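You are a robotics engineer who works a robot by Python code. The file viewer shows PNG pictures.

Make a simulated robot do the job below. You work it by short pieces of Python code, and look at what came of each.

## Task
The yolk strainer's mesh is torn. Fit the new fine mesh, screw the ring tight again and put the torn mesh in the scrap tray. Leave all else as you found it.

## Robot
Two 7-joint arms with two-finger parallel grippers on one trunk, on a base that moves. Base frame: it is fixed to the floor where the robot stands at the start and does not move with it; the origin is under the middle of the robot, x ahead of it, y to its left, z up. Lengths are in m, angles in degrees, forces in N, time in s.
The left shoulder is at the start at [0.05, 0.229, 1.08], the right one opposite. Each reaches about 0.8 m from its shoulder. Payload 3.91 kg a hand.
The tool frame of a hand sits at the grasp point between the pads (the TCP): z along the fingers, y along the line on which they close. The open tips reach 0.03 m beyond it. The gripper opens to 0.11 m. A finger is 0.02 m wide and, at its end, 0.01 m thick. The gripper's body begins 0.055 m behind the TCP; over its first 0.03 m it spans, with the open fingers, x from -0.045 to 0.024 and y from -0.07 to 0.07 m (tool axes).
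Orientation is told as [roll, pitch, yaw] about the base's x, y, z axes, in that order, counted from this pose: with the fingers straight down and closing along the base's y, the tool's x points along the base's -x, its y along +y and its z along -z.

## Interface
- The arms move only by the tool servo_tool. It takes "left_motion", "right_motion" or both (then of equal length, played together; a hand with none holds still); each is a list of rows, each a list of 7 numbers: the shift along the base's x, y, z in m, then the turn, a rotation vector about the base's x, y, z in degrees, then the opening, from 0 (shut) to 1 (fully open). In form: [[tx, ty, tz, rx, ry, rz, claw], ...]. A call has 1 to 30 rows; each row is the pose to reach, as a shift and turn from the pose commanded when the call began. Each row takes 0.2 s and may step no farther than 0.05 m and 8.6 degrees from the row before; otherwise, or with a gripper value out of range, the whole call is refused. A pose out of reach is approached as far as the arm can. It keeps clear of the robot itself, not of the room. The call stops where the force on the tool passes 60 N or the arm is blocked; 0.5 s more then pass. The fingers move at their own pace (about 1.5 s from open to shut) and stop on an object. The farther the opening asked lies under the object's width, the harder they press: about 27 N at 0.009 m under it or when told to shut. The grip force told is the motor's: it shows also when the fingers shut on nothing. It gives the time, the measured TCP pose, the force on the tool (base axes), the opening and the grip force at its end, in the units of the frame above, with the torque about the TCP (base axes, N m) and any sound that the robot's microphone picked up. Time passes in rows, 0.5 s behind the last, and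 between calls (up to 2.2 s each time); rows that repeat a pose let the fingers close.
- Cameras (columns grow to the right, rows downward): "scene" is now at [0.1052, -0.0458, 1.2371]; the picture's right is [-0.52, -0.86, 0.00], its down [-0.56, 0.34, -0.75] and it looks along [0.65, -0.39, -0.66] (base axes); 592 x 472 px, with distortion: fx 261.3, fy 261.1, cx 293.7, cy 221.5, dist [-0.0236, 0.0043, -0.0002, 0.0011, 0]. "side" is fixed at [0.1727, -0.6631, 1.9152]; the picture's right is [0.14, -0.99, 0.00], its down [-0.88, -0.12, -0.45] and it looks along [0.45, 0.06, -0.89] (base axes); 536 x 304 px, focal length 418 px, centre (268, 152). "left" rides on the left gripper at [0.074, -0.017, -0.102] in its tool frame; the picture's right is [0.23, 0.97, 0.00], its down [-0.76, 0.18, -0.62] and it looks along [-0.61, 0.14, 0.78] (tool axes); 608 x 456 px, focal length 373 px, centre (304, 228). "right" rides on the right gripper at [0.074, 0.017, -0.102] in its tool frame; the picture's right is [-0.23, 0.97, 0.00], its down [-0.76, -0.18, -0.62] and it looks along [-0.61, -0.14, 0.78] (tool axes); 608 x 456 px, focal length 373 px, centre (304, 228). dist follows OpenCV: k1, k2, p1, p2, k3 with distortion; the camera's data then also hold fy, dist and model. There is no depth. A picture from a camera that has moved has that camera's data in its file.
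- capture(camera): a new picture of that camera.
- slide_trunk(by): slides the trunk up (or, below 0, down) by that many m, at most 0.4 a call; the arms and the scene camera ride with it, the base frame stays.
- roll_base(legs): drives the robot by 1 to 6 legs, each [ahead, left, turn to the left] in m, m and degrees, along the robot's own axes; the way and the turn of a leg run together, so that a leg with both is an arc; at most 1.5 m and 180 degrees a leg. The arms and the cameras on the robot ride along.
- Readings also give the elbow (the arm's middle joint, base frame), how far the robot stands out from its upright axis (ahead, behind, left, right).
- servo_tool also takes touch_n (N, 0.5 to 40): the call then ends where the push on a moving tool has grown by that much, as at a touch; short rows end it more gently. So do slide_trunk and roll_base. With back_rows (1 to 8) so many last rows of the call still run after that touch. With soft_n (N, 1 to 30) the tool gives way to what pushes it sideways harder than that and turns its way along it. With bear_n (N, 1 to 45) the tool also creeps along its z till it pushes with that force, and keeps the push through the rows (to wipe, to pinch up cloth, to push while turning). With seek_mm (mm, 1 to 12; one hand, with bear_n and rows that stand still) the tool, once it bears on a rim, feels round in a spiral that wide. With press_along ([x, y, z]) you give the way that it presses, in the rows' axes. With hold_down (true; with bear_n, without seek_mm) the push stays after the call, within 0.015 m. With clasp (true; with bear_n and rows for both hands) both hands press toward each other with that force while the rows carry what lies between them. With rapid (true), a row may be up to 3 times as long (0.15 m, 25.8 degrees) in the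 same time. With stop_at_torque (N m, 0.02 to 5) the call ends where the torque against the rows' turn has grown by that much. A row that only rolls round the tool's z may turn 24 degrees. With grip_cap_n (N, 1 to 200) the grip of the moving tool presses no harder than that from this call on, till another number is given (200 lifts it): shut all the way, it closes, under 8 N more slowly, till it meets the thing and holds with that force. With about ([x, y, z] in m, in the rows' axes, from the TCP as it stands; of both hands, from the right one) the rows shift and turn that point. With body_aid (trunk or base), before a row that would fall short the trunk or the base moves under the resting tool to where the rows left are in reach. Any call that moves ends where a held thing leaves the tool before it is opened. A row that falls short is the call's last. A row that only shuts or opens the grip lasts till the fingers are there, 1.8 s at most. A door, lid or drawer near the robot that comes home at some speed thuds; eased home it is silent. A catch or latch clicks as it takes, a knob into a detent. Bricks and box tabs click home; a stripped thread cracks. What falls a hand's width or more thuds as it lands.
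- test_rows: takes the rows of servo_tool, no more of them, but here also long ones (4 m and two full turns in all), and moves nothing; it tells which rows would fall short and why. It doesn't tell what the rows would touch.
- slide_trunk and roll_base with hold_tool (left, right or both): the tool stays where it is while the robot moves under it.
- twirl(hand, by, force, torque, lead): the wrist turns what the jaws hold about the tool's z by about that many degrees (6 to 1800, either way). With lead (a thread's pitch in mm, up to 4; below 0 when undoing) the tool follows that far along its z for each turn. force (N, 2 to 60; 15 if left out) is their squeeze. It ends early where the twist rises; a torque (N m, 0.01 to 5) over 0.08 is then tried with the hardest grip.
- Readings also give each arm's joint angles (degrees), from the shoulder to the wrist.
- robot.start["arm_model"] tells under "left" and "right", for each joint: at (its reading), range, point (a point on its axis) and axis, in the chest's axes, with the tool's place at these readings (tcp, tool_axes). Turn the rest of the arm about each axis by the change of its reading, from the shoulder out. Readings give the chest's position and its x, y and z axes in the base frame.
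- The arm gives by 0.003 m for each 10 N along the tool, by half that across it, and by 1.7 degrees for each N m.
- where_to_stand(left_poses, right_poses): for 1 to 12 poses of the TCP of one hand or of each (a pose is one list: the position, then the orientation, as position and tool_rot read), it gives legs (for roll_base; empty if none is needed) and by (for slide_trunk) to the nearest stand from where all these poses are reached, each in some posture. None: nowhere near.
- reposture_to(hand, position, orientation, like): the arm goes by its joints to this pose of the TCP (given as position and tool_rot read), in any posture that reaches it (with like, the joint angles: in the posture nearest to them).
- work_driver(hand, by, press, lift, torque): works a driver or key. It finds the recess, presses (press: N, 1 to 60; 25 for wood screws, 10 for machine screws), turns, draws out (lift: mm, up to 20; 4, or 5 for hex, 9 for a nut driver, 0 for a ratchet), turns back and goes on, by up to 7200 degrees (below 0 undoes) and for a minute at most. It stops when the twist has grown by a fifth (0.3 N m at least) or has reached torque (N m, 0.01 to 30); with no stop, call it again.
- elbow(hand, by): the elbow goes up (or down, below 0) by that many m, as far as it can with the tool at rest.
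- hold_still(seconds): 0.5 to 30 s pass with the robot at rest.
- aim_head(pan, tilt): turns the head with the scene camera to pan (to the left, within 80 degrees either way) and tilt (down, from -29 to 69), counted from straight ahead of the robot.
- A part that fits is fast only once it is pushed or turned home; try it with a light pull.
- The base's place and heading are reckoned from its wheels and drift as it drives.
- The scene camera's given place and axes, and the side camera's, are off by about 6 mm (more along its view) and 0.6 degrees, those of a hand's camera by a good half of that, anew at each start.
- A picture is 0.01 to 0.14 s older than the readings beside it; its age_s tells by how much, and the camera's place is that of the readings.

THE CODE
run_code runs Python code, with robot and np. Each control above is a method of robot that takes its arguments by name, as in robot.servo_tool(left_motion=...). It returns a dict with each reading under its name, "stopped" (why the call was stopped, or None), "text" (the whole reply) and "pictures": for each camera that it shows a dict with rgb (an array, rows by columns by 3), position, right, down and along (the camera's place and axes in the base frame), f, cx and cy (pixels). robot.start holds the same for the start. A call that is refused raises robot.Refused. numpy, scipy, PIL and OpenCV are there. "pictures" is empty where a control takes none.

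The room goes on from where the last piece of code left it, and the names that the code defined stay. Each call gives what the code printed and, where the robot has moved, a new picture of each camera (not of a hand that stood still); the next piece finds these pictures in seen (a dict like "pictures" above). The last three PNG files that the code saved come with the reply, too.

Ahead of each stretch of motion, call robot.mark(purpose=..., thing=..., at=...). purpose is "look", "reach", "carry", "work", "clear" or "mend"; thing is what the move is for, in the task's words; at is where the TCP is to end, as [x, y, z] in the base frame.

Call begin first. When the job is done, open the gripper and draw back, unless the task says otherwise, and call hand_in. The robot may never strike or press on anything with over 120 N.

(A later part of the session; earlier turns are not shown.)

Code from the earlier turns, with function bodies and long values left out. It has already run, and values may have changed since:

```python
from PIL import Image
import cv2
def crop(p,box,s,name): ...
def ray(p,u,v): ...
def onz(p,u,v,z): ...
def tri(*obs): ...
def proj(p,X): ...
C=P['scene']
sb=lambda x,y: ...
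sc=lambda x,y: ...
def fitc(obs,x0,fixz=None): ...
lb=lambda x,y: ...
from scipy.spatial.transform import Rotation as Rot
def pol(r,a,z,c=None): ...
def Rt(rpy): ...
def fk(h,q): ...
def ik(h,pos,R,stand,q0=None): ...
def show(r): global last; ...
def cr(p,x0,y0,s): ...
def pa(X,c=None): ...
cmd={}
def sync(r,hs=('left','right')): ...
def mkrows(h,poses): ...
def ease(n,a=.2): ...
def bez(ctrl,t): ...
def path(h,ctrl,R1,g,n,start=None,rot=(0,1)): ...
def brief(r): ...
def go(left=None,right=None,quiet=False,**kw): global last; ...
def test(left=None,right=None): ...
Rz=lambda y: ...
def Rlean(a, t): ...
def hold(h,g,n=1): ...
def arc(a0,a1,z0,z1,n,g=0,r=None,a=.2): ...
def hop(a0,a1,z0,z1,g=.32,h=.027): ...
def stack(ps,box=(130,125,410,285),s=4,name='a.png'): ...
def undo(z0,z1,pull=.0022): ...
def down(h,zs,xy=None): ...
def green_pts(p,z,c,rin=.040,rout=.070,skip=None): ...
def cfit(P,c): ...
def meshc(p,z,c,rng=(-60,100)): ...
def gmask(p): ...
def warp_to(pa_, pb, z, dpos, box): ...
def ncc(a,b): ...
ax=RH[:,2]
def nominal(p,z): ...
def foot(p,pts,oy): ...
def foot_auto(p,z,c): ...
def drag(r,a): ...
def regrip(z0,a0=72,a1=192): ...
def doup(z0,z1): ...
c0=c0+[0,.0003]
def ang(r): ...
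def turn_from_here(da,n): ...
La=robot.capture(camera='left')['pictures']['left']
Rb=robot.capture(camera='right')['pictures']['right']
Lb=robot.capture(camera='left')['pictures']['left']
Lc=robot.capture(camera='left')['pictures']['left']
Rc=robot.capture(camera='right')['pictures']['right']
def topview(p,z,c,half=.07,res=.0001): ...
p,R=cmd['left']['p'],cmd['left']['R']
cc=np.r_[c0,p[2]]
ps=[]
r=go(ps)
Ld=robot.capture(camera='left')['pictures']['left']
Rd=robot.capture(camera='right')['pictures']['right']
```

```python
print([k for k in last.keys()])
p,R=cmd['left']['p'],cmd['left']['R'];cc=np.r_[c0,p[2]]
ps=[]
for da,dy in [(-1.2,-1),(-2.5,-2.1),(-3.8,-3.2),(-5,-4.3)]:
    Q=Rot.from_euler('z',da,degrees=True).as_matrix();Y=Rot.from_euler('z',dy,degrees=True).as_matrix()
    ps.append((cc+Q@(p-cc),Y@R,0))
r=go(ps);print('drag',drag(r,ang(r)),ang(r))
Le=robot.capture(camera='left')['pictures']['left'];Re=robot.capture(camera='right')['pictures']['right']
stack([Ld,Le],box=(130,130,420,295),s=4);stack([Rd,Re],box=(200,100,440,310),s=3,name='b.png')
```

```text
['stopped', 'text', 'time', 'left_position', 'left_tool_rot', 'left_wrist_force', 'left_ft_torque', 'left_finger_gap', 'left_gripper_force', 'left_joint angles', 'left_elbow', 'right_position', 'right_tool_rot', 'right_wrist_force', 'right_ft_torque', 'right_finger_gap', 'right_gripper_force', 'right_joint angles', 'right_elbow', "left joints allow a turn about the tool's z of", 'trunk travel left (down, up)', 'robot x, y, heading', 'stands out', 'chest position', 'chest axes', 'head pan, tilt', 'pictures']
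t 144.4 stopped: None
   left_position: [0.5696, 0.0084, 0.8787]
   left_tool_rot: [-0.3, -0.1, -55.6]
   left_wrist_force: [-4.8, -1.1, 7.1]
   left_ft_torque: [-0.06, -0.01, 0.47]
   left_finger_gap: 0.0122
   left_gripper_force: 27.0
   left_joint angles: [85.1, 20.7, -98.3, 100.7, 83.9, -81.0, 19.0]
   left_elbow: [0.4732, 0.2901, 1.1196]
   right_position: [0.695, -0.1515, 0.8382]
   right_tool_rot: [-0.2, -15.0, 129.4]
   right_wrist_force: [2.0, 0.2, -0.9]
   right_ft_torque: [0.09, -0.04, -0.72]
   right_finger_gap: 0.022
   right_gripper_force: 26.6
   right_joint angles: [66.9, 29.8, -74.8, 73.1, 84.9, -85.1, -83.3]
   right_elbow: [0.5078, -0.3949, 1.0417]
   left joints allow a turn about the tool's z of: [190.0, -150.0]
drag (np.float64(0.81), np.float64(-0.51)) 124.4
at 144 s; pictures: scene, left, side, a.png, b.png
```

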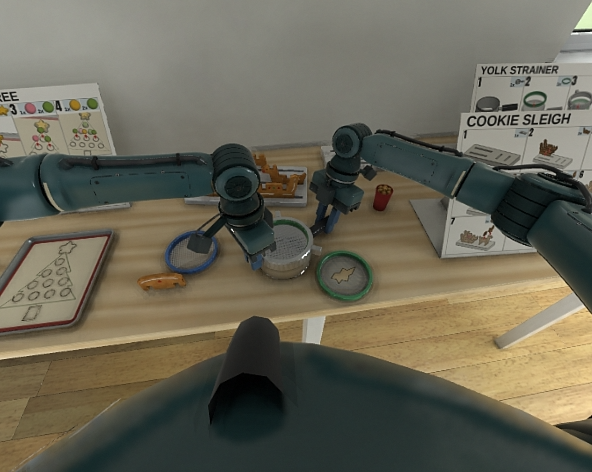

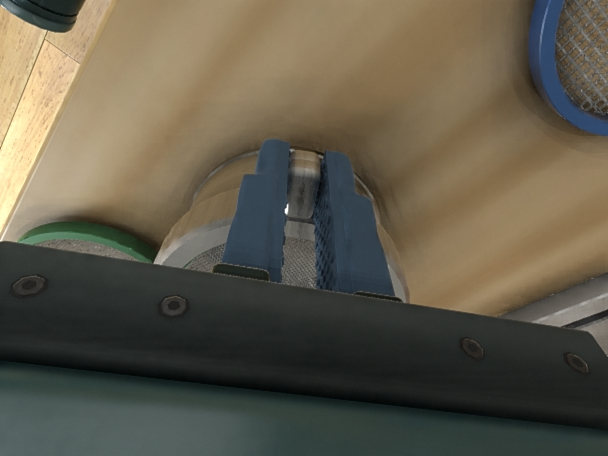

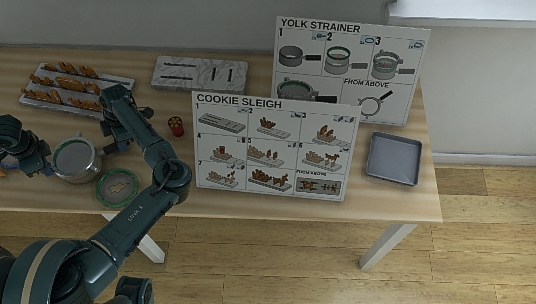

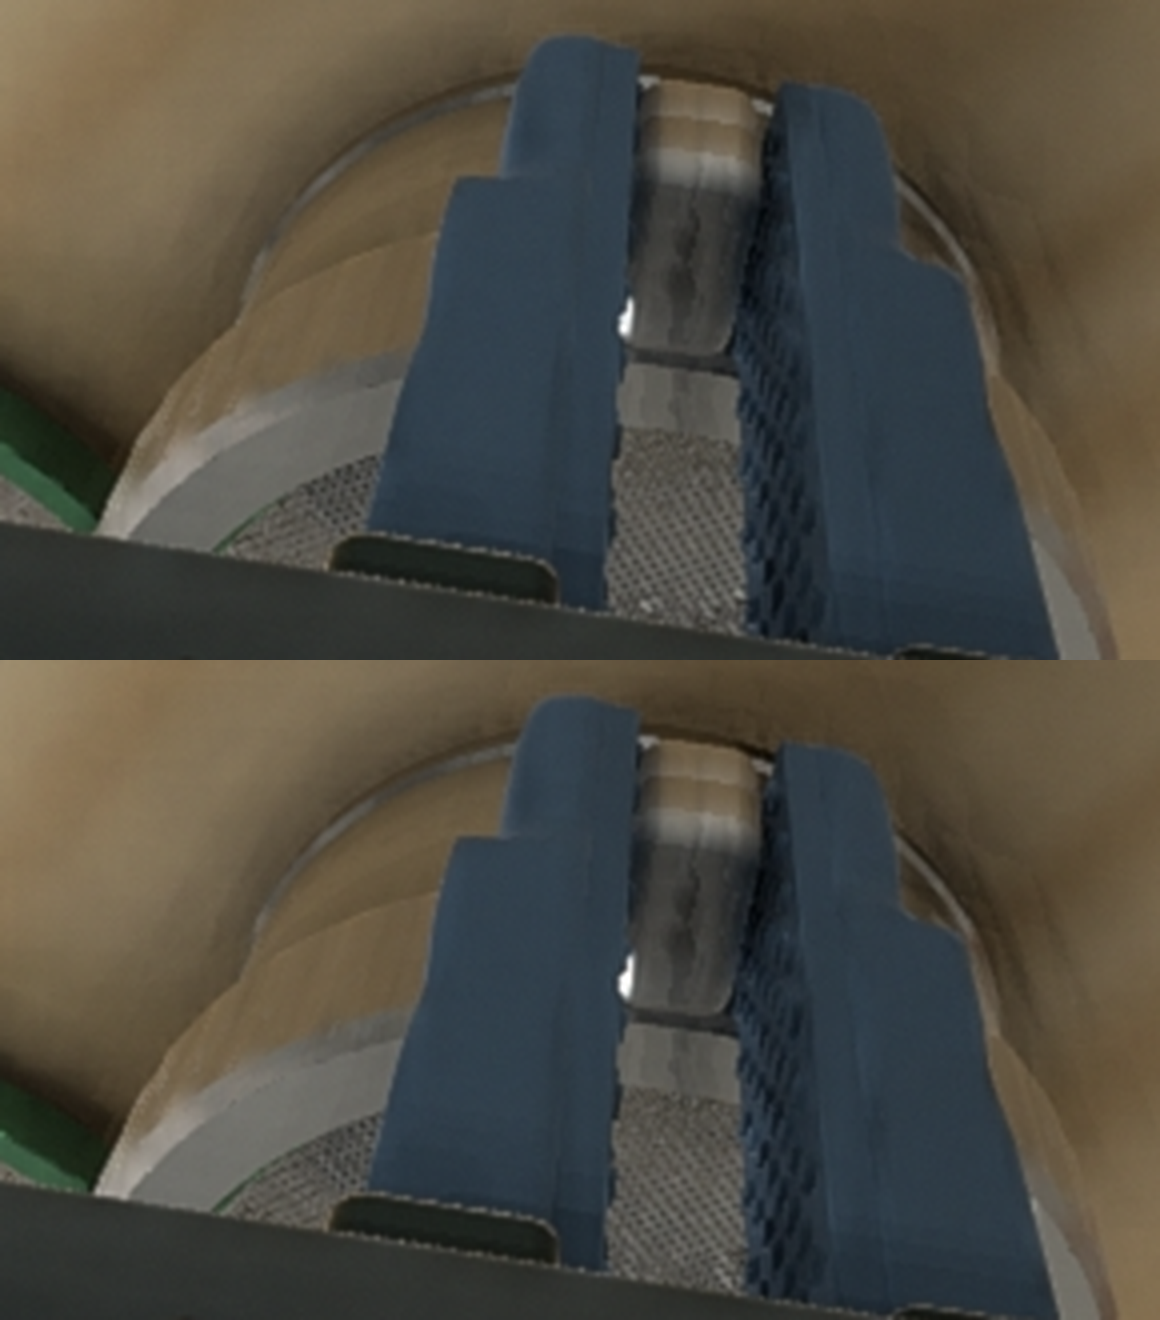

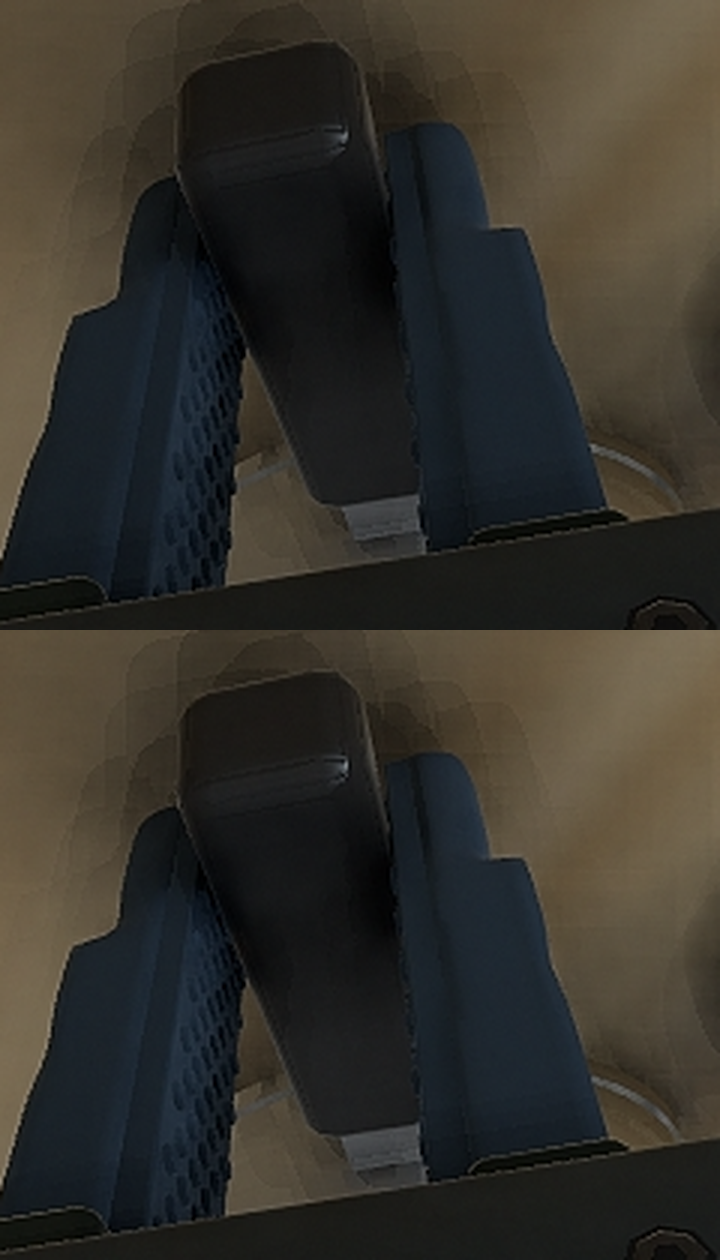

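```python
r=robot.hold_still(seconds=0.5);brief(r)
F=np.array(r['left_mean force']);d=np.array(r['left_position'][:2])-c0-[.002,.002]
print(r['left_ft_torque'][2]+d[0]*F[1]-d[1]*F[0])
Cf=robot.capture(camera='scene')['pictures']['scene'];Sf=robot.capture(camera='side')['pictures']['side']
crop(Cf,(235,195,345,295),8,'a.png');crop(Sf,(30,120,140,200),8,'b.png')
```

```text
t 144.9 stopped: None
   left_position: [0.5696, 0.0084, 0.8787]
   left_tool_rot: [-0.3, -0.1, -55.7]
   left_wrist_force: [-4.8, -0.4, 6.7]
   left_mean force: [-4.67, -0.75, 6.69]
   left_ft_torque: [0.02, -0.02, 0.49]
   left_finger_gap: 0.0122
   left_gripper_force: 27.1
   left_joint angles: [85.1, 20.7, -98.3, 100.7, 83.9, -81.0, 19.0]
   left_elbow: [0.4732, 0.2901, 1.1196]
   right_position: [0.695, -0.1516, 0.8382]
   right_tool_rot: [-0.2, -15.0, 129.4]
   right_wrist_force: [2.1, -1.0, 0.4]
   right_mean force: [1.89, 0.4, 0.18]
   right_ft_torque: [0.08, -0.1, -0.75]
   right_finger_gap: 0.0219
   right_gripper_force: 26.9
   right_joint angles: [66.9, 29.8, -74.8, 73.1, 84.9, -85.1, -83.3]
   right_elbow: [0.508, -0.3965, 1.0436]
0.802276
at 145 s; pictures: scene, side, a.png, b.png
```

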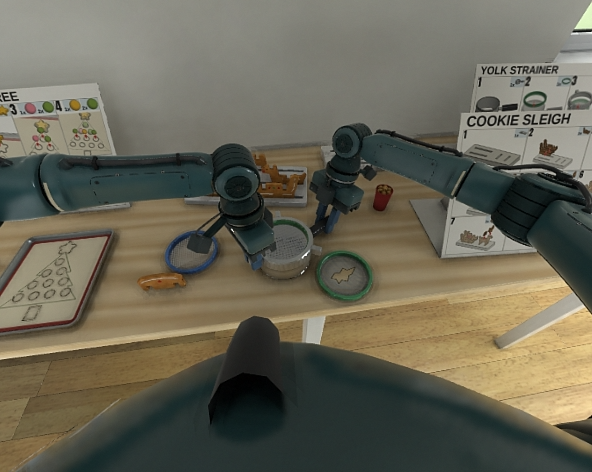

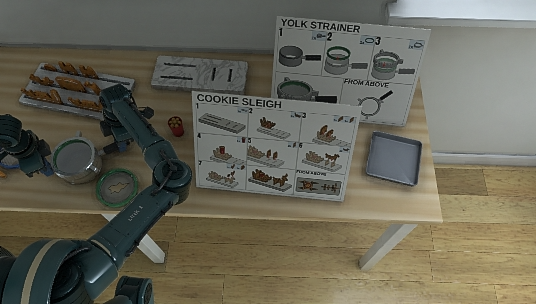

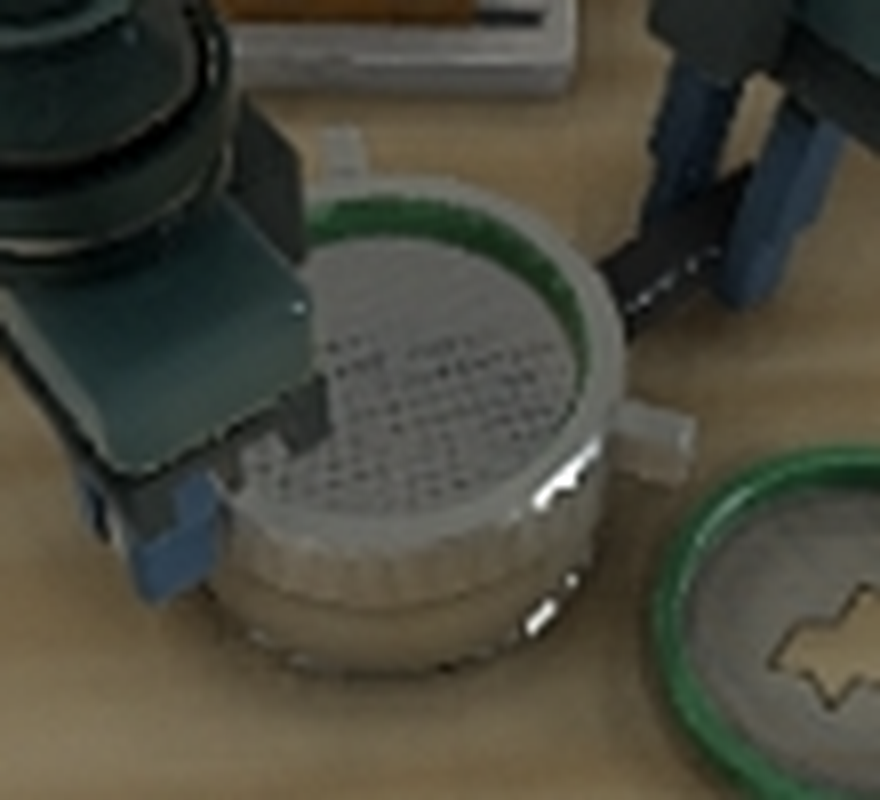

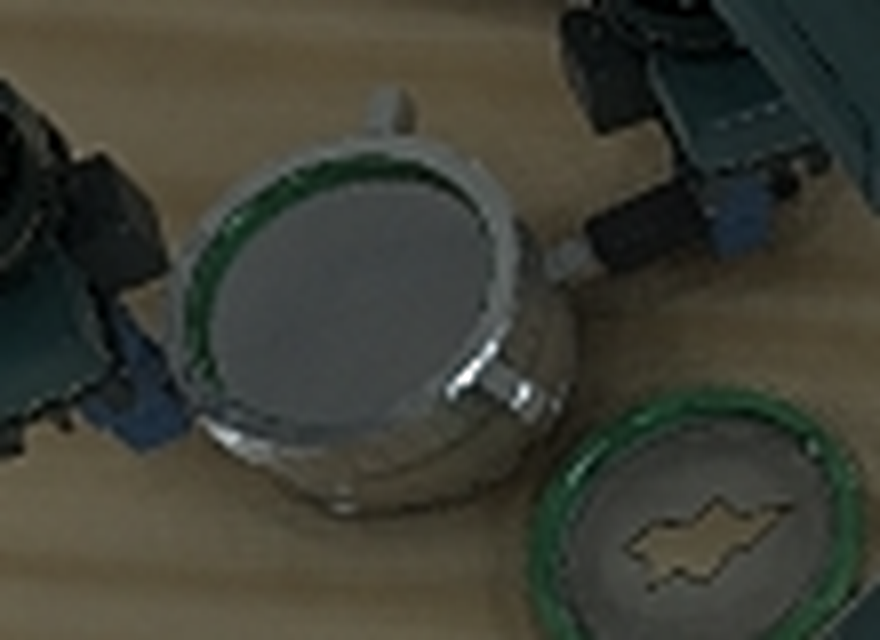

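```python
p,R=cmd['left']['p'],cmd['left']['R'];cc=np.r_[c0+[.004,.004],p[2]]
ps=[]
for da,dy in [(-1.3,-1.1),(-2.6,-2.2),(-4,-3.4)]:
    Q=Rot.from_euler('z',da,degrees=True).as_matrix();Y=Rot.from_euler('z',dy,degrees=True).as_matrix()
    ps.append((cc+Q@(p-cc),Y@R,0))
r=go(ps);print('drag',drag(r,ang(r)),ang(r))
Lf=robot.capture(camera='left')['pictures']['left'];Rf=robot.capture(camera='right')['pictures']['right']
stack([Le,Lf],box=(130,130,420,295),s=4);stack([Re,Rf],box=(200,100,440,310),s=3,name='b.png')
```

```text
t 145.9 stopped: None
   left_position: [0.5732, 0.0109, 0.8804]
   left_tool_rot: [-0.3, 0.0, -58.7]
   left_wrist_force: [-5.8, 0.7, 6.3]
   left_ft_torque: [0.0, -0.01, 0.55]
   left_finger_gap: 0.0129
   left_gripper_force: 26.9
   left_joint angles: [85.1, 20.8, -98.2, 100.0, 84.0, -81.0, 15.2]
   left_elbow: [0.4721, 0.2901, 1.1199]
   right_position: [0.6954, -0.1518, 0.8382]
   right_tool_rot: [-0.4, -14.8, 129.4]
   right_wrist_force: [3.1, -1.1, 0.1]
   right_ft_torque: [0.1, -0.22, -0.82]
   right_finger_gap: 0.0224
   right_gripper_force: 26.7
   right_joint angles: [66.9, 29.9, -74.8, 73.2, 84.8, -85.0, -83.3]
   right_elbow: [0.5071, -0.3995, 1.0422]
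   left joints allow a turn about the tool's z of: [180.0, -160.0]
drag (np.float64(0.89), np.float64(-0.61)) 121.3
at 146 s; pictures: scene, left, side, a.png, b.png
```

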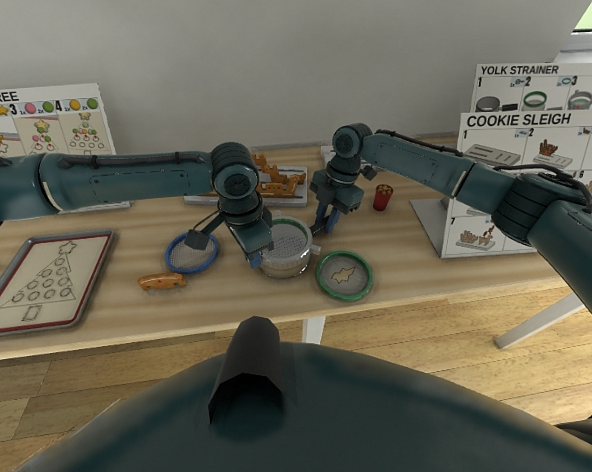

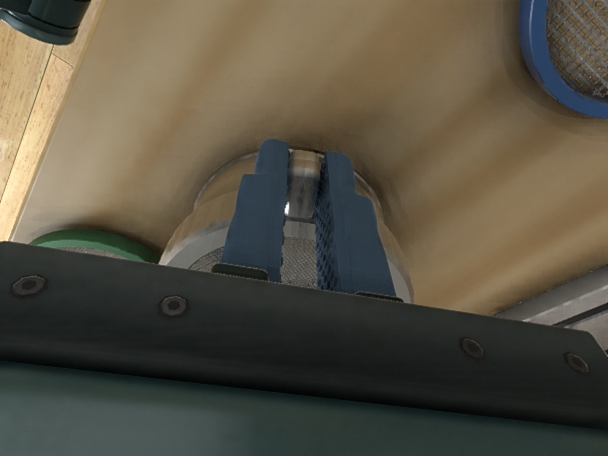

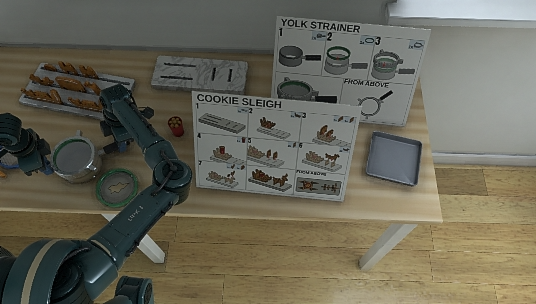

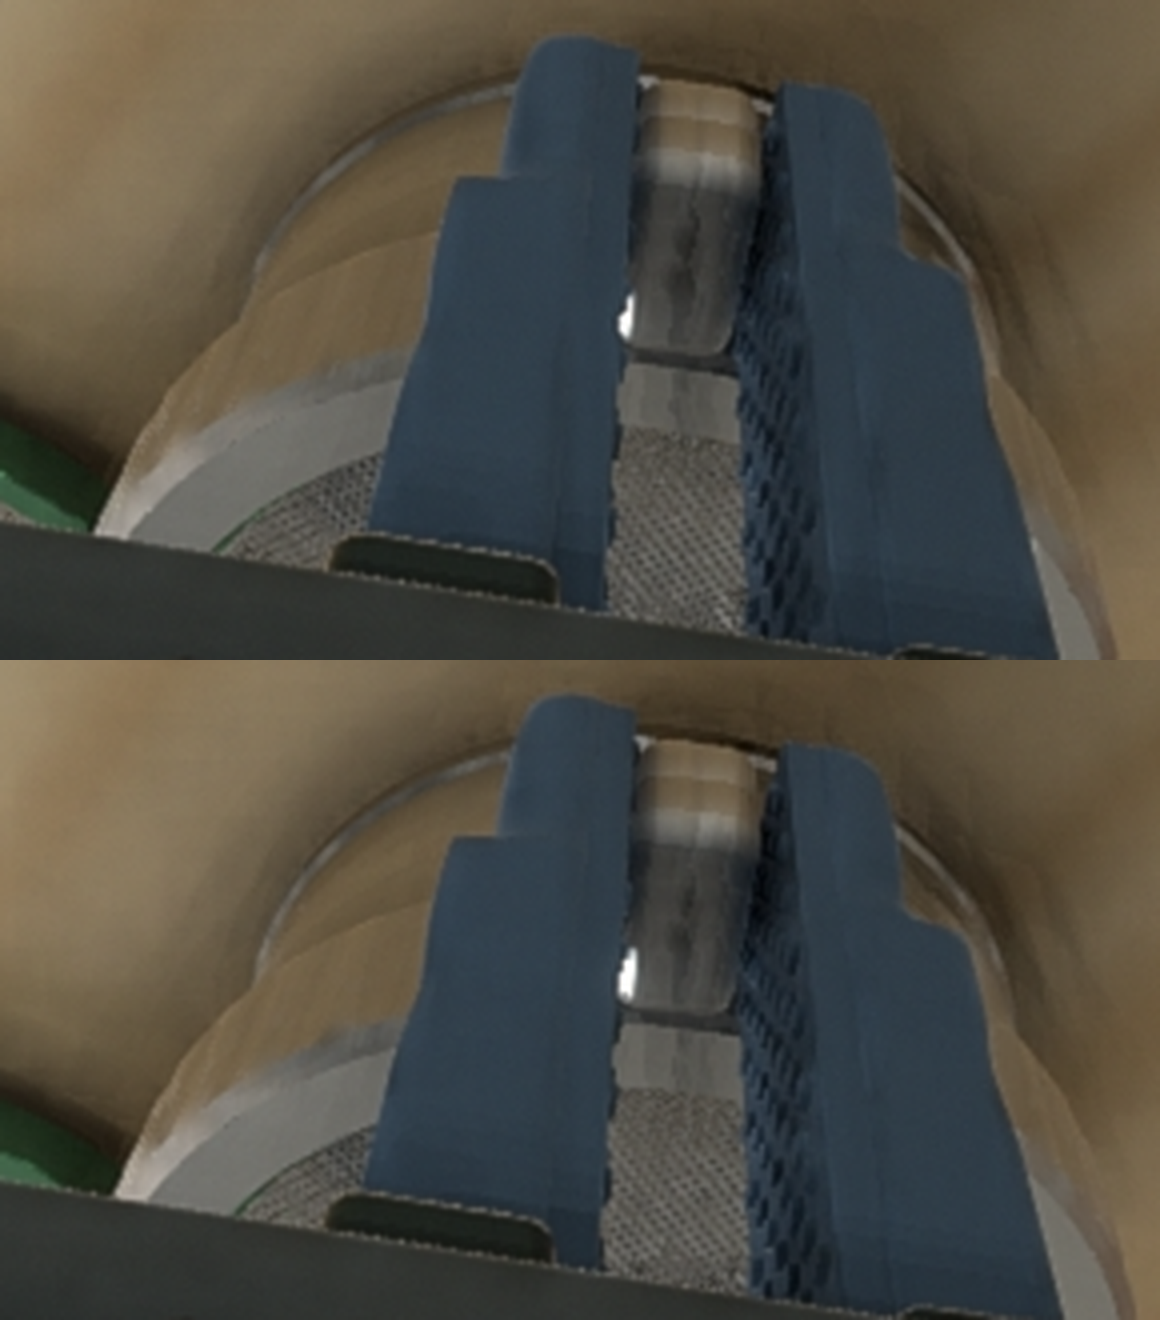

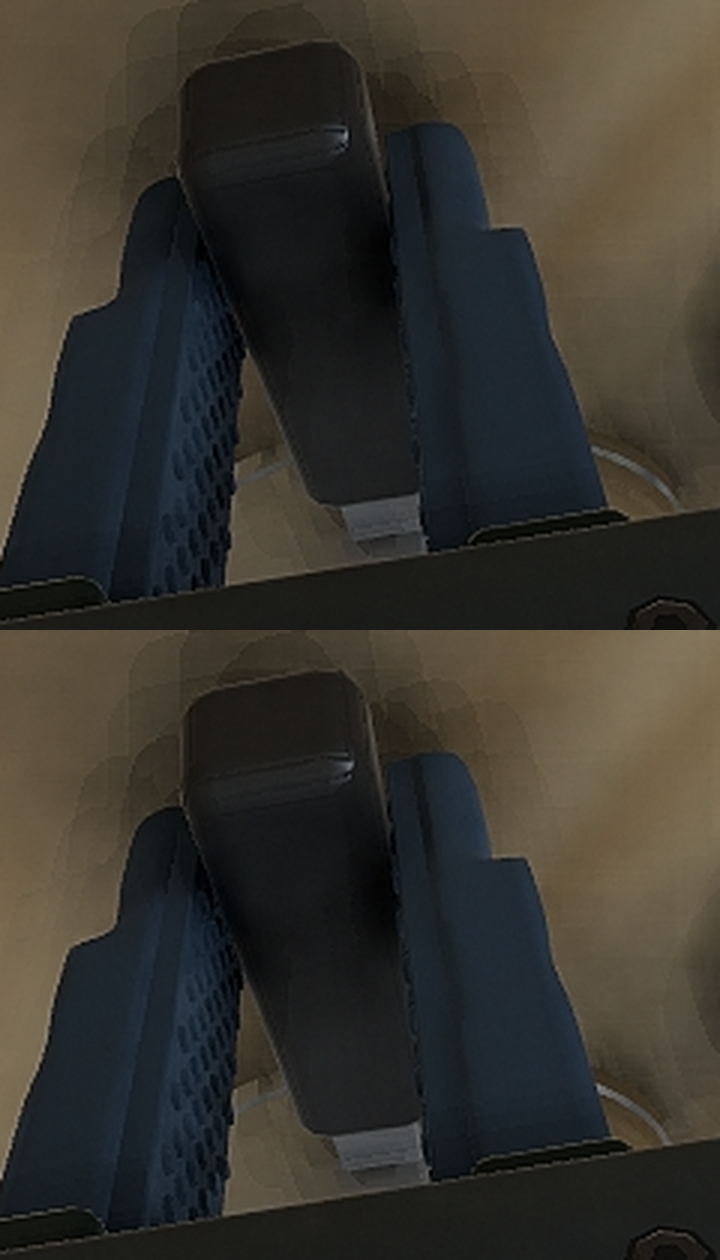

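```python
tc=np.array([.5613,-.1780]);TH=220.
TG=np.array([*(tc+.054*np.array([np.cos(np.radians(TH)),np.sin(np.radians(TH))])),.8345])
pl,Rl=cmd['left']['p'],cmd['left']['R']
Lp=[(pl+[0,0,.002],Rl,.36),(pl+[0,0,.014],Rl,.36),(pl+[0,0,.032],Rl,.36)]
Lpark=np.array([.465,.21,.98])
Lp+=path('left',[pl+[-.01,.01,.09],Lpark],Rz(-10),1.,12,start=Lp[-1])
pr,Rr=cmd['right']['p'],cmd['right']['R']
Rp=[(pr,Rr,.40),(pr-ax*.012,Rr,.40),(pr-ax*.032,Rr,.40)]
tail=path('right',[pr-ax*.085,TG+[0,0,.085],TG+[0,0,.039]],Rz(TH-90),.24,12,start=Rp[-1])
Rp+=[(p,R,.40 if i<2 else .24) for i,(p,R,g) in enumerate(tail)]
test(Lp,Rp)
robot.mark(purpose='clear',thing='yolk strainer',at=list(Lp[2][0]))
r=go(Lp[:3],Rp[:3],quiet=True);print(r['stopped'],r['left_wrist_force'],r['right_wrist_force'])
robot.mark(purpose='reach',thing='torn mesh',at=list(TG))
r=go(Lp[3:],Rp[3:])
```

```text
every row is in reach
None [0.0, 0.3, 0.2] [-0.3, 0.1, 0.3]
t 149.9 stopped: None
   left_position: [0.4654, 0.2099, 0.9808]
   left_tool_rot: [-0.2, -0.1, -10.2]
   left_wrist_force: [0.1, 0.0, -0.1]
   left_ft_torque: [0.02, 0.02, 0.0]
   left_finger_gap: 0.1103
   left_gripper_force: 0.1
   left_joint angles: [96.6, 67.4, -91.7, 132.8, 94.8, -91.3, 49.2]
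   left_elbow: [0.2939, 0.4589, 1.163]
   right_position: [0.5217, -0.2126, 0.8747]
   right_tool_rot: [-0.2, -0.3, 129.2]
   right_wrist_force: [-0.1, -0.4, 0.6]
   right_ft_torque: [0.02, -0.02, 0.01]
   right_finger_gap: 0.0263
   right_gripper_force: 0.1
   right_joint angles: [63.6, 53.4, -78.2, 127.6, 71.9, -91.5, -50.9]
   right_elbow: [0.4399, -0.5058, 1.0607]
   left joints allow a turn about the tool's z of: [220.0, -120.0]
   right joints allow a turn about the tool's z of: [230.0, -120.0]
at 150 s; pictures: scene, right, left, side
```

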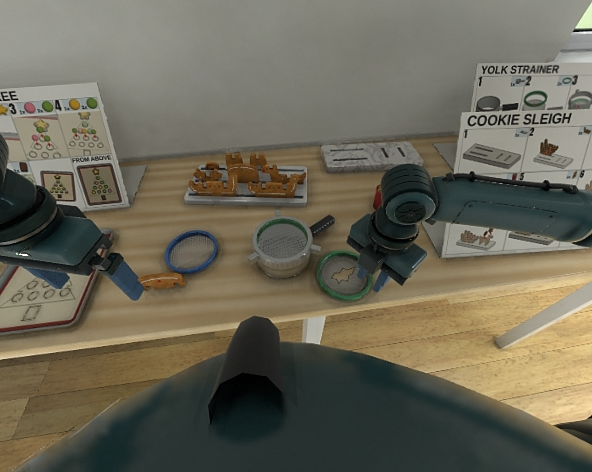

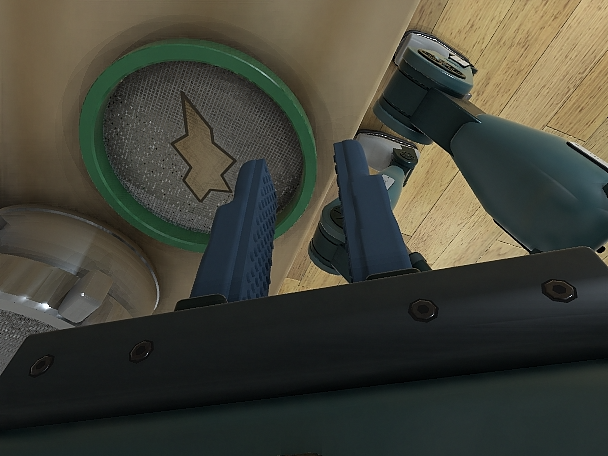

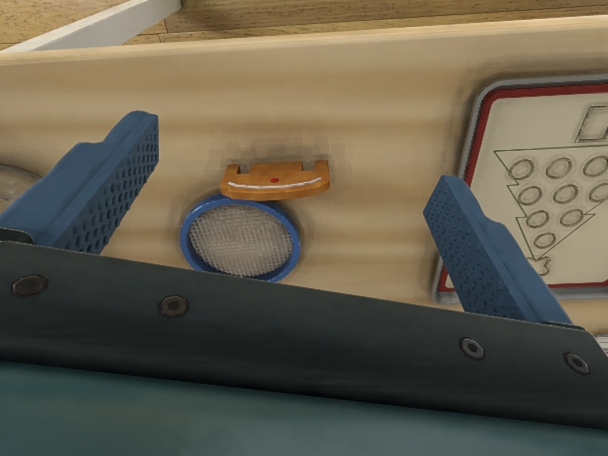

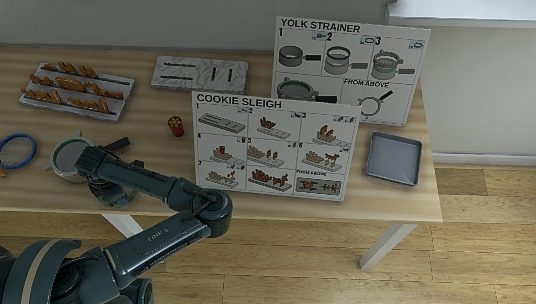

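```python
R11=seen['right'];crop(seen['scene'],(235,195,385,310),7,'a.png')
def meshc2(p,z,c,yaw):
    g=green_pts(p,z,c);d=yaw-90
    return cfit([o for a,i,o in g if (a-d+60)%360<=160],c)
m=meshc2(R11,.8115,tc,129.2);print(m)
th=np.radians(219.2);want=m[0][:2]+.0543*np.array([np.cos(th),np.sin(th)])
dlt=np.r_[want,.8340]-np.array(last['right_position']);print(want,dlt)
TG2=cmd['right']['p']+dlt
assert np.abs(dlt[:2]).max()<.005
Rg=cmd['right']['R']
ps=path('right',[[TG2[0],TG2[1],.855],TG2],Rg,.24,5)
r=go(right=ps+[(TG2,Rg,.24),(TG2,Rg,0)])
```

```text
(array([ 0.5607, -0.1755,  0.0568]), np.float64(0.0004))
[ 0.51862051 -0.20981919] [-0.00307949  0.00278081 -0.0407    ]
t 151.9 stopped: None
   left_position: [0.4652, 0.21, 0.9808]
   left_tool_rot: [-0.1, -0.1, -9.7]
   left_wrist_force: [-0.5, 0.3, -0.6]
   left_mean force: [-0.11, -0.06, -0.31]
   left_ft_torque: [0.02, 0.02, -0.04]
   left_finger_gap: 0.1103
   left_gripper_force: 0.1
   left_joint angles: [96.5, 67.4, -91.8, 132.8, 94.6, -91.2, 49.8]
   left_elbow: [0.2939, 0.4589, 1.163]
   right_position: [0.5174, -0.2107, 0.8332]
   right_tool_rot: [-0.5, 0.2, 129.1]
   right_wrist_force: [0.0, 0.1, 3.8]
   right_mean force: [-0.01, -0.31, 2.89]
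   right_ft_torque: [0.0, 0.02, 0.0]
   right_finger_gap: 0.0073
   right_gripper_force: 27.0
   right_joint angles: [60.1, 52.3, -82.7, 125.6, 65.3, -86.7, -50.4]
   right_elbow: [0.4386, -0.5036, 1.0451]
   right joints allow a turn about the tool's z of: [240.0, -120.0]
at 152 s; pictures: scene, right, side, a.png
```

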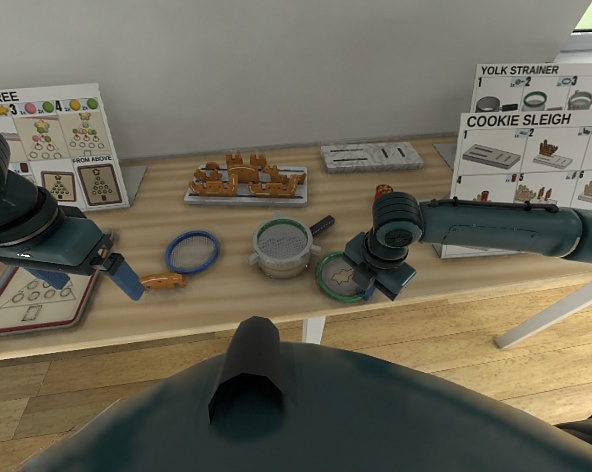

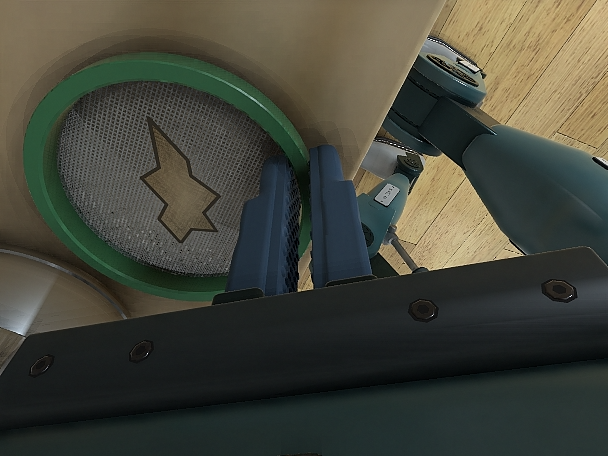

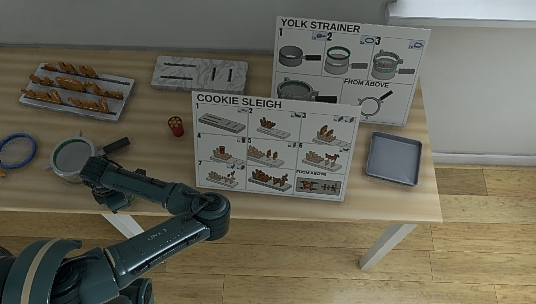

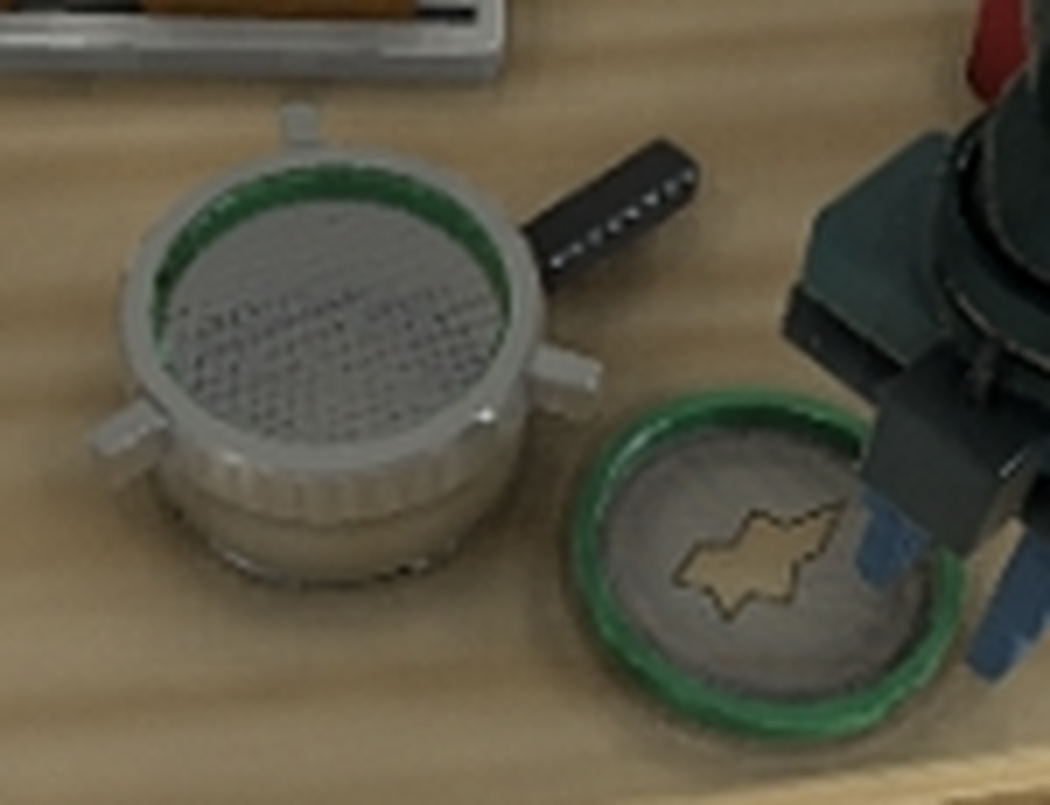

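```python
print('blue table',onz(C,445,88,.75).round(2),onz(C,560,110,.75).round(2),'wall foot',onz(C,455,168,0).round(2),onz(C,590,225,0).round(2))
Kp=np.array([.468,-.385,.96]);p=cmd['right']['p']
ps=path('right',[p+[-.004,-.015,.03],p+[-.02,-.06,.12],Kp],Rz(128),0,10)
test(right=ps)
robot.mark(purpose='carry',thing='torn mesh',at=[.711,-.987,.84])
r=go(right=ps)
print(r['stands out'],r['robot x, y, heading'])
```

```text
blue table [ 1.26 -1.98  0.75] [ 0.63 -2.15  0.75] wall foot [ 1.19 -2.49  0.  ] [ 0.18 -2.59  0.  ]
every row is in reach
t 154.3 stopped: None
   left_position: [0.4652, 0.2099, 0.9809]
   left_tool_rot: [-0.1, -0.1, -9.7]
   left_wrist_force: [0.1, -0.2, -0.4]
   left_ft_torque: [-0.01, 0.01, 0.0]
   left_finger_gap: 0.1103
   left_gripper_force: 0.1
   left_joint angles: [96.5, 67.4, -91.8, 132.8, 94.6, -91.2, 49.7]
   left_elbow: [0.2939, 0.4589, 1.163]
   right_position: [0.4693, -0.3855, 0.9611]
   right_tool_rot: [-0.1, 0.0, 127.2]
   right_wrist_force: [-1.1, -0.6, -0.2]
   right_ft_torque: [0.04, -0.01, 0.02]
   right_finger_gap: 0.0073
   right_gripper_force: 27.3
   right_joint angles: [67.8, 96.8, -68.4, 138.8, 91.4, -87.6, -78.7]
   right_elbow: [0.2544, -0.5967, 1.159]
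   right joints allow a turn about the tool's z of: [250.0, -90.0]
[0.377, 0.295, 0.566, 0.603] [0.1621, -0.0653, 5.9]
at 154 s; pictures: scene, right, side
```

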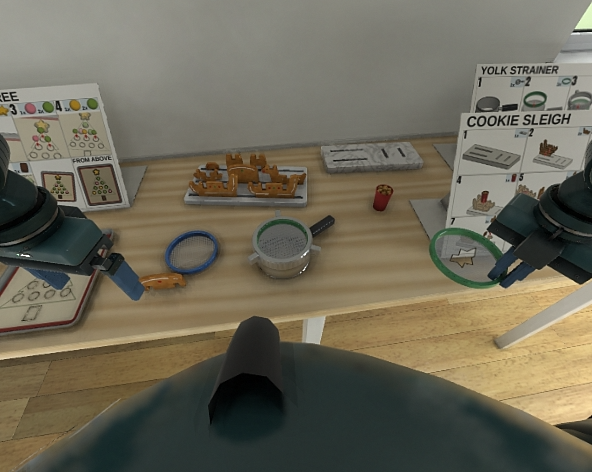

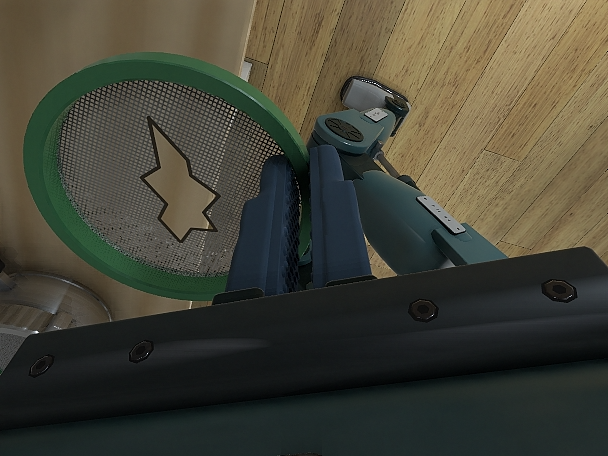

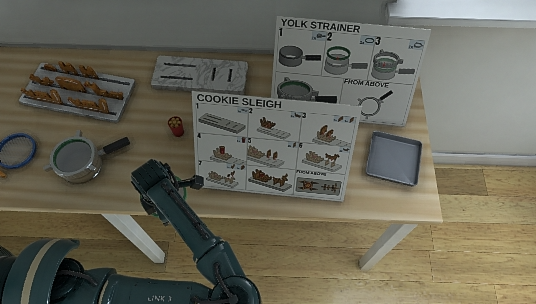

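```python
r=robot.roll_base(legs=[[-0.005,-0.60,0]]);show(r);sync(r)
r=robot.aim_head(pan=-22,tilt=45);last=r;sync(r)
```

```text
time: 159.8
left_position: [0.5219, -0.3787, 0.9802]
left_tool_rot: [-0.2, -0.1, -10.0]
left_wrist_force: [-0.3, 0.1, 0.8]
left_ft_torque: [0.03, -0.01, -0.04]
left_finger_gap: 0.1103
left_gripper_force: 0.0
left_joint angles: [96.4, 67.4, -91.9, 132.9, 94.5, -91.2, 49.7]
left_elbow: [0.3537, -0.1284, 1.1619]
right_position: [0.5238, -0.9744, 0.9608]
right_tool_rot: [0.0, 0.1, 127.0]
right_wrist_force: [-0.5, 0.1, 0.5]
right_ft_torque: [0.01, 0.04, 0.05]
right_finger_gap: 0.0073
right_gripper_force: 26.6
right_joint angles: [67.8, 96.7, -68.4, 138.9, 91.3, -87.7, -78.5]
right_elbow: [0.3088, -1.1857, 1.1612]
trunk travel left (down, up): [-0.368, 0.135]
robot x, y, heading: [0.2164, -0.6464, 6.0]
stands out: [0.377, 0.295, 0.567, 0.603]
chest position: [0.2192, -0.6509, 1.1481]
chest axes: [[0.9949, 0.1007, 0.0002], [-0.1007, 0.9949, 0.0001], [-0.0002, -0.0001, 1.0]]
head pan, tilt: [-8.1, 48.0]
at 161 s; pictures: scene, right, left, side
```

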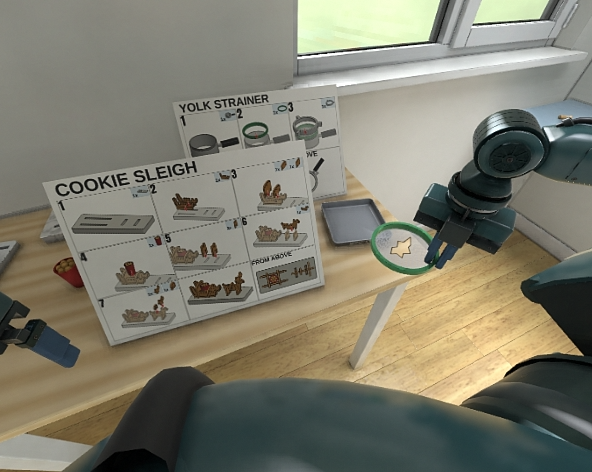

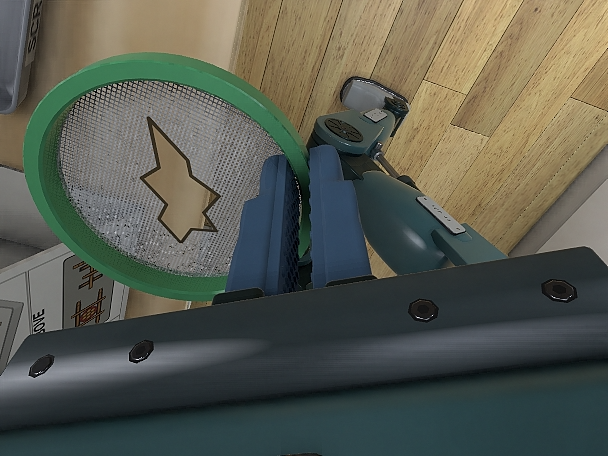

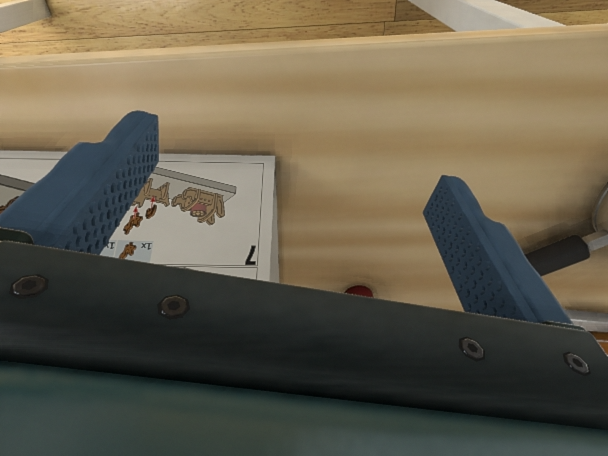

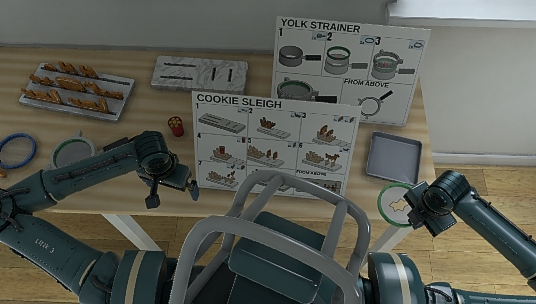

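```python
C20=seen['scene'];R20=seen['right'];S20=seen['side']
crop(C20,(305,185,445,285),8,'a.png');crop(S20,(355,120,445,235),8,'b.png');crop(R20,(0,0,100,130),6,'c.png')
```

```text
at 161 s; pictures: a.png, b.png, c.png
```

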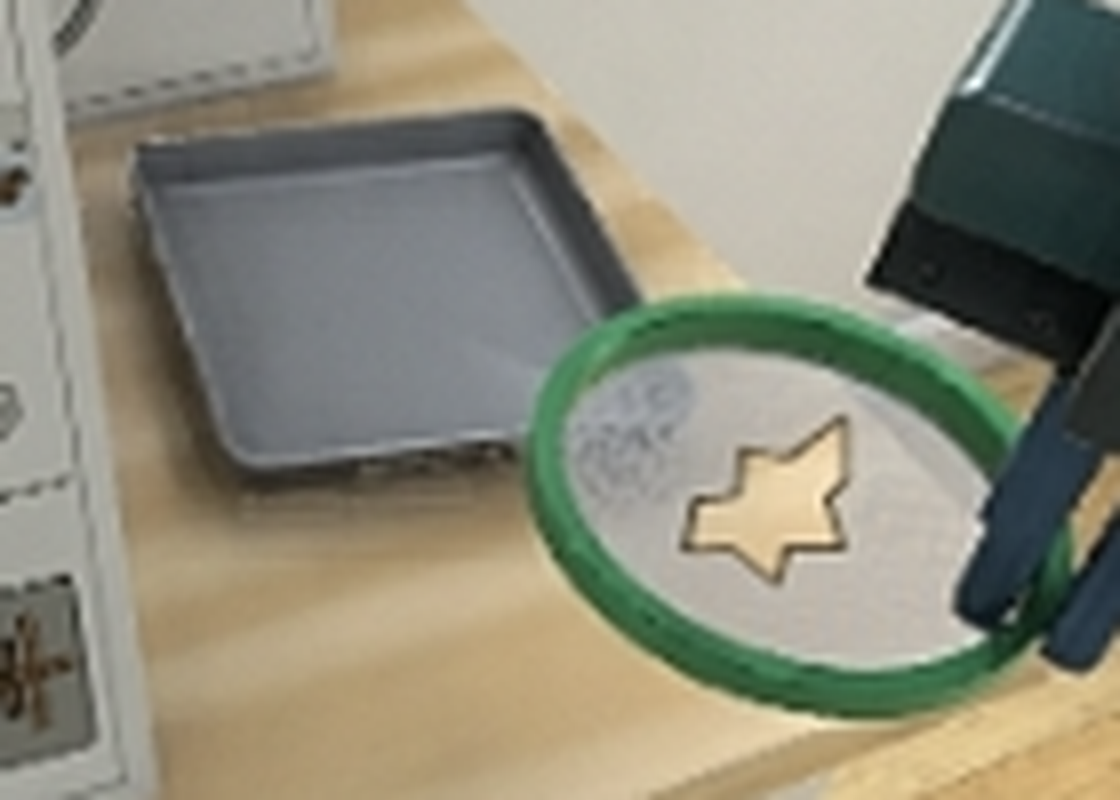

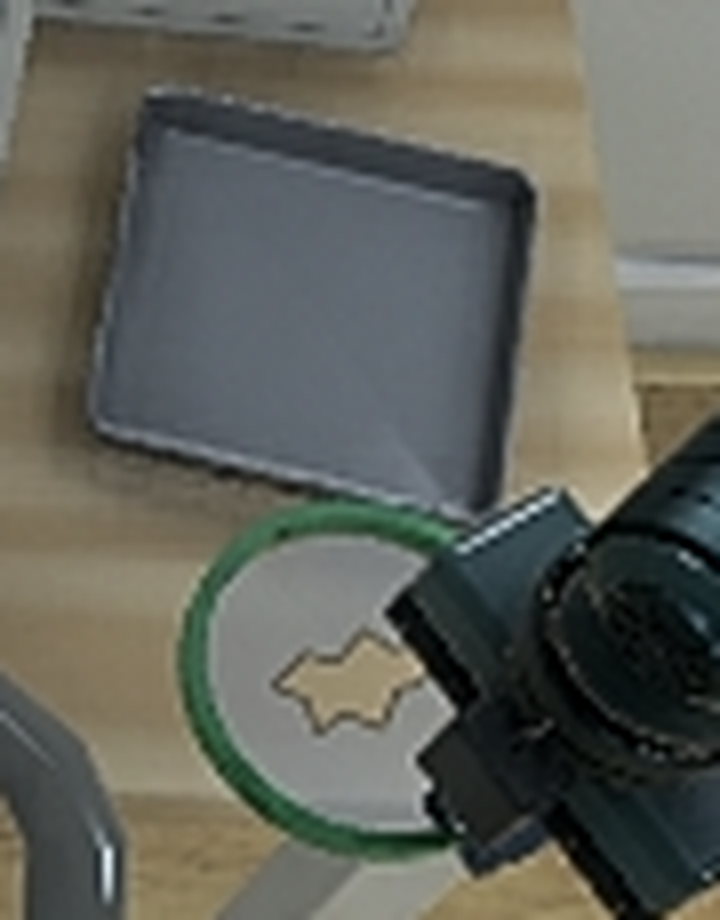

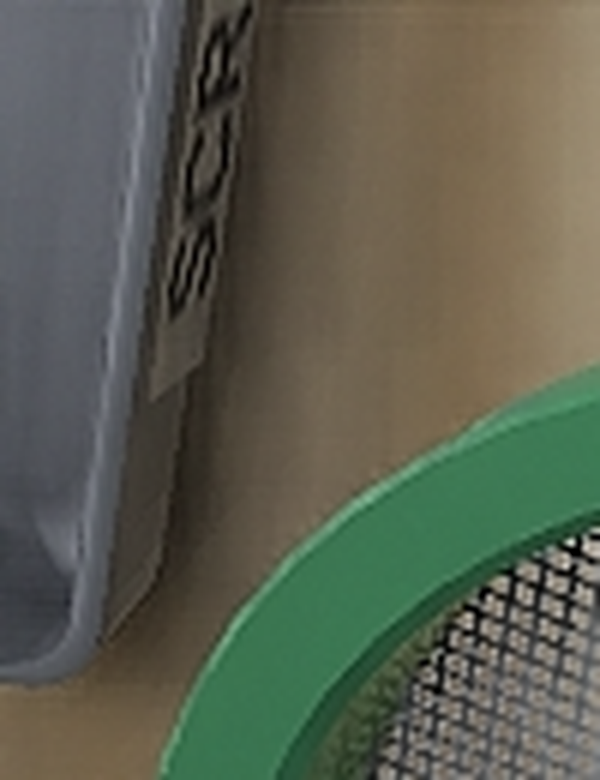

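```python
a=cr(C20,305,185,8);b=cr(S20,355,120,8);c=cr(R20,0,0,6)
for z in (.82,.825):
    print(z,'scene',[onz(*a(*q),z)[:2].round(3) for q in [(122,142),(535,103),(235,475)]])
    print('side',[onz(*b(*q),z)[:2].round(3) for q in [(142,85),(540,172),(85,432),(497,530)]])
    print('hand',[onz(*c(*q),z)[:2].round(3) for q in [(92,690),(100,560),(170,0)]])
print('near-left',tri(a(235,475),c(92,690)))
# held mesh as a tie between the frames
R=cmd['right']['R'];mc=np.array(last['right_position'])+R@np.array([0,-.0545,.0222]);print('mesh centre',mc.round(4))
print('side sees',fitc([b(*q) for q in [(178,660),(205,570),(270,513),(350,498),(430,512)]],[mc[0],mc[1],.057],mc[2]))
print('tear',tri(a(685,545),b(275,687),(R20,216,231)),onz(*b(275,687),mc[2]-.011).round(4),onz(*a(685,545),mc[2]-.011).round(4),onz(R20,216,231,mc[2]-.011).round(4),onz(R20,180,242,mc[2]-.011).round(4))
```

```text
0.82 scene [array([ 0.843, -0.897]), array([ 0.822, -1.046]), array([ 0.691, -0.877])]
side [array([ 0.841, -0.889]), array([ 0.824, -1.037]), array([ 0.694, -0.872]), array([ 0.676, -1.018])]
hand [array([ 0.694, -0.878]), array([ 0.693, -0.894]), array([ 0.685, -0.954])]
0.825 scene [array([ 0.837, -0.895]), array([ 0.816, -1.043]), array([ 0.687, -0.875])]
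side [array([ 0.838, -0.888]), array([ 0.821, -1.035]), array([ 0.692, -0.871]), array([ 0.674, -1.016])]
hand [array([ 0.691, -0.881]), array([ 0.69 , -0.897]), array([ 0.682, -0.956])]
near-left (array([ 0.6932, -0.8778,  0.8186]), [0.0014, 0.0014])
mesh centre [ 0.5675 -0.9415  0.9385]
side sees (array([ 0.5662, -0.9418,  0.0612]), np.float64(0.0003))
tear (array([ 0.5583, -0.9189,  0.926 ]), [0.0043, 0.0082, 0.0109]) [ 0.564  -0.9132  0.9275] [ 0.5622 -0.9205  0.9275] [ 0.5493 -0.9279  0.9275] [ 0.5631 -0.9145  0.9275]
at 161 s; pictures: none, as the robot has not moved
```

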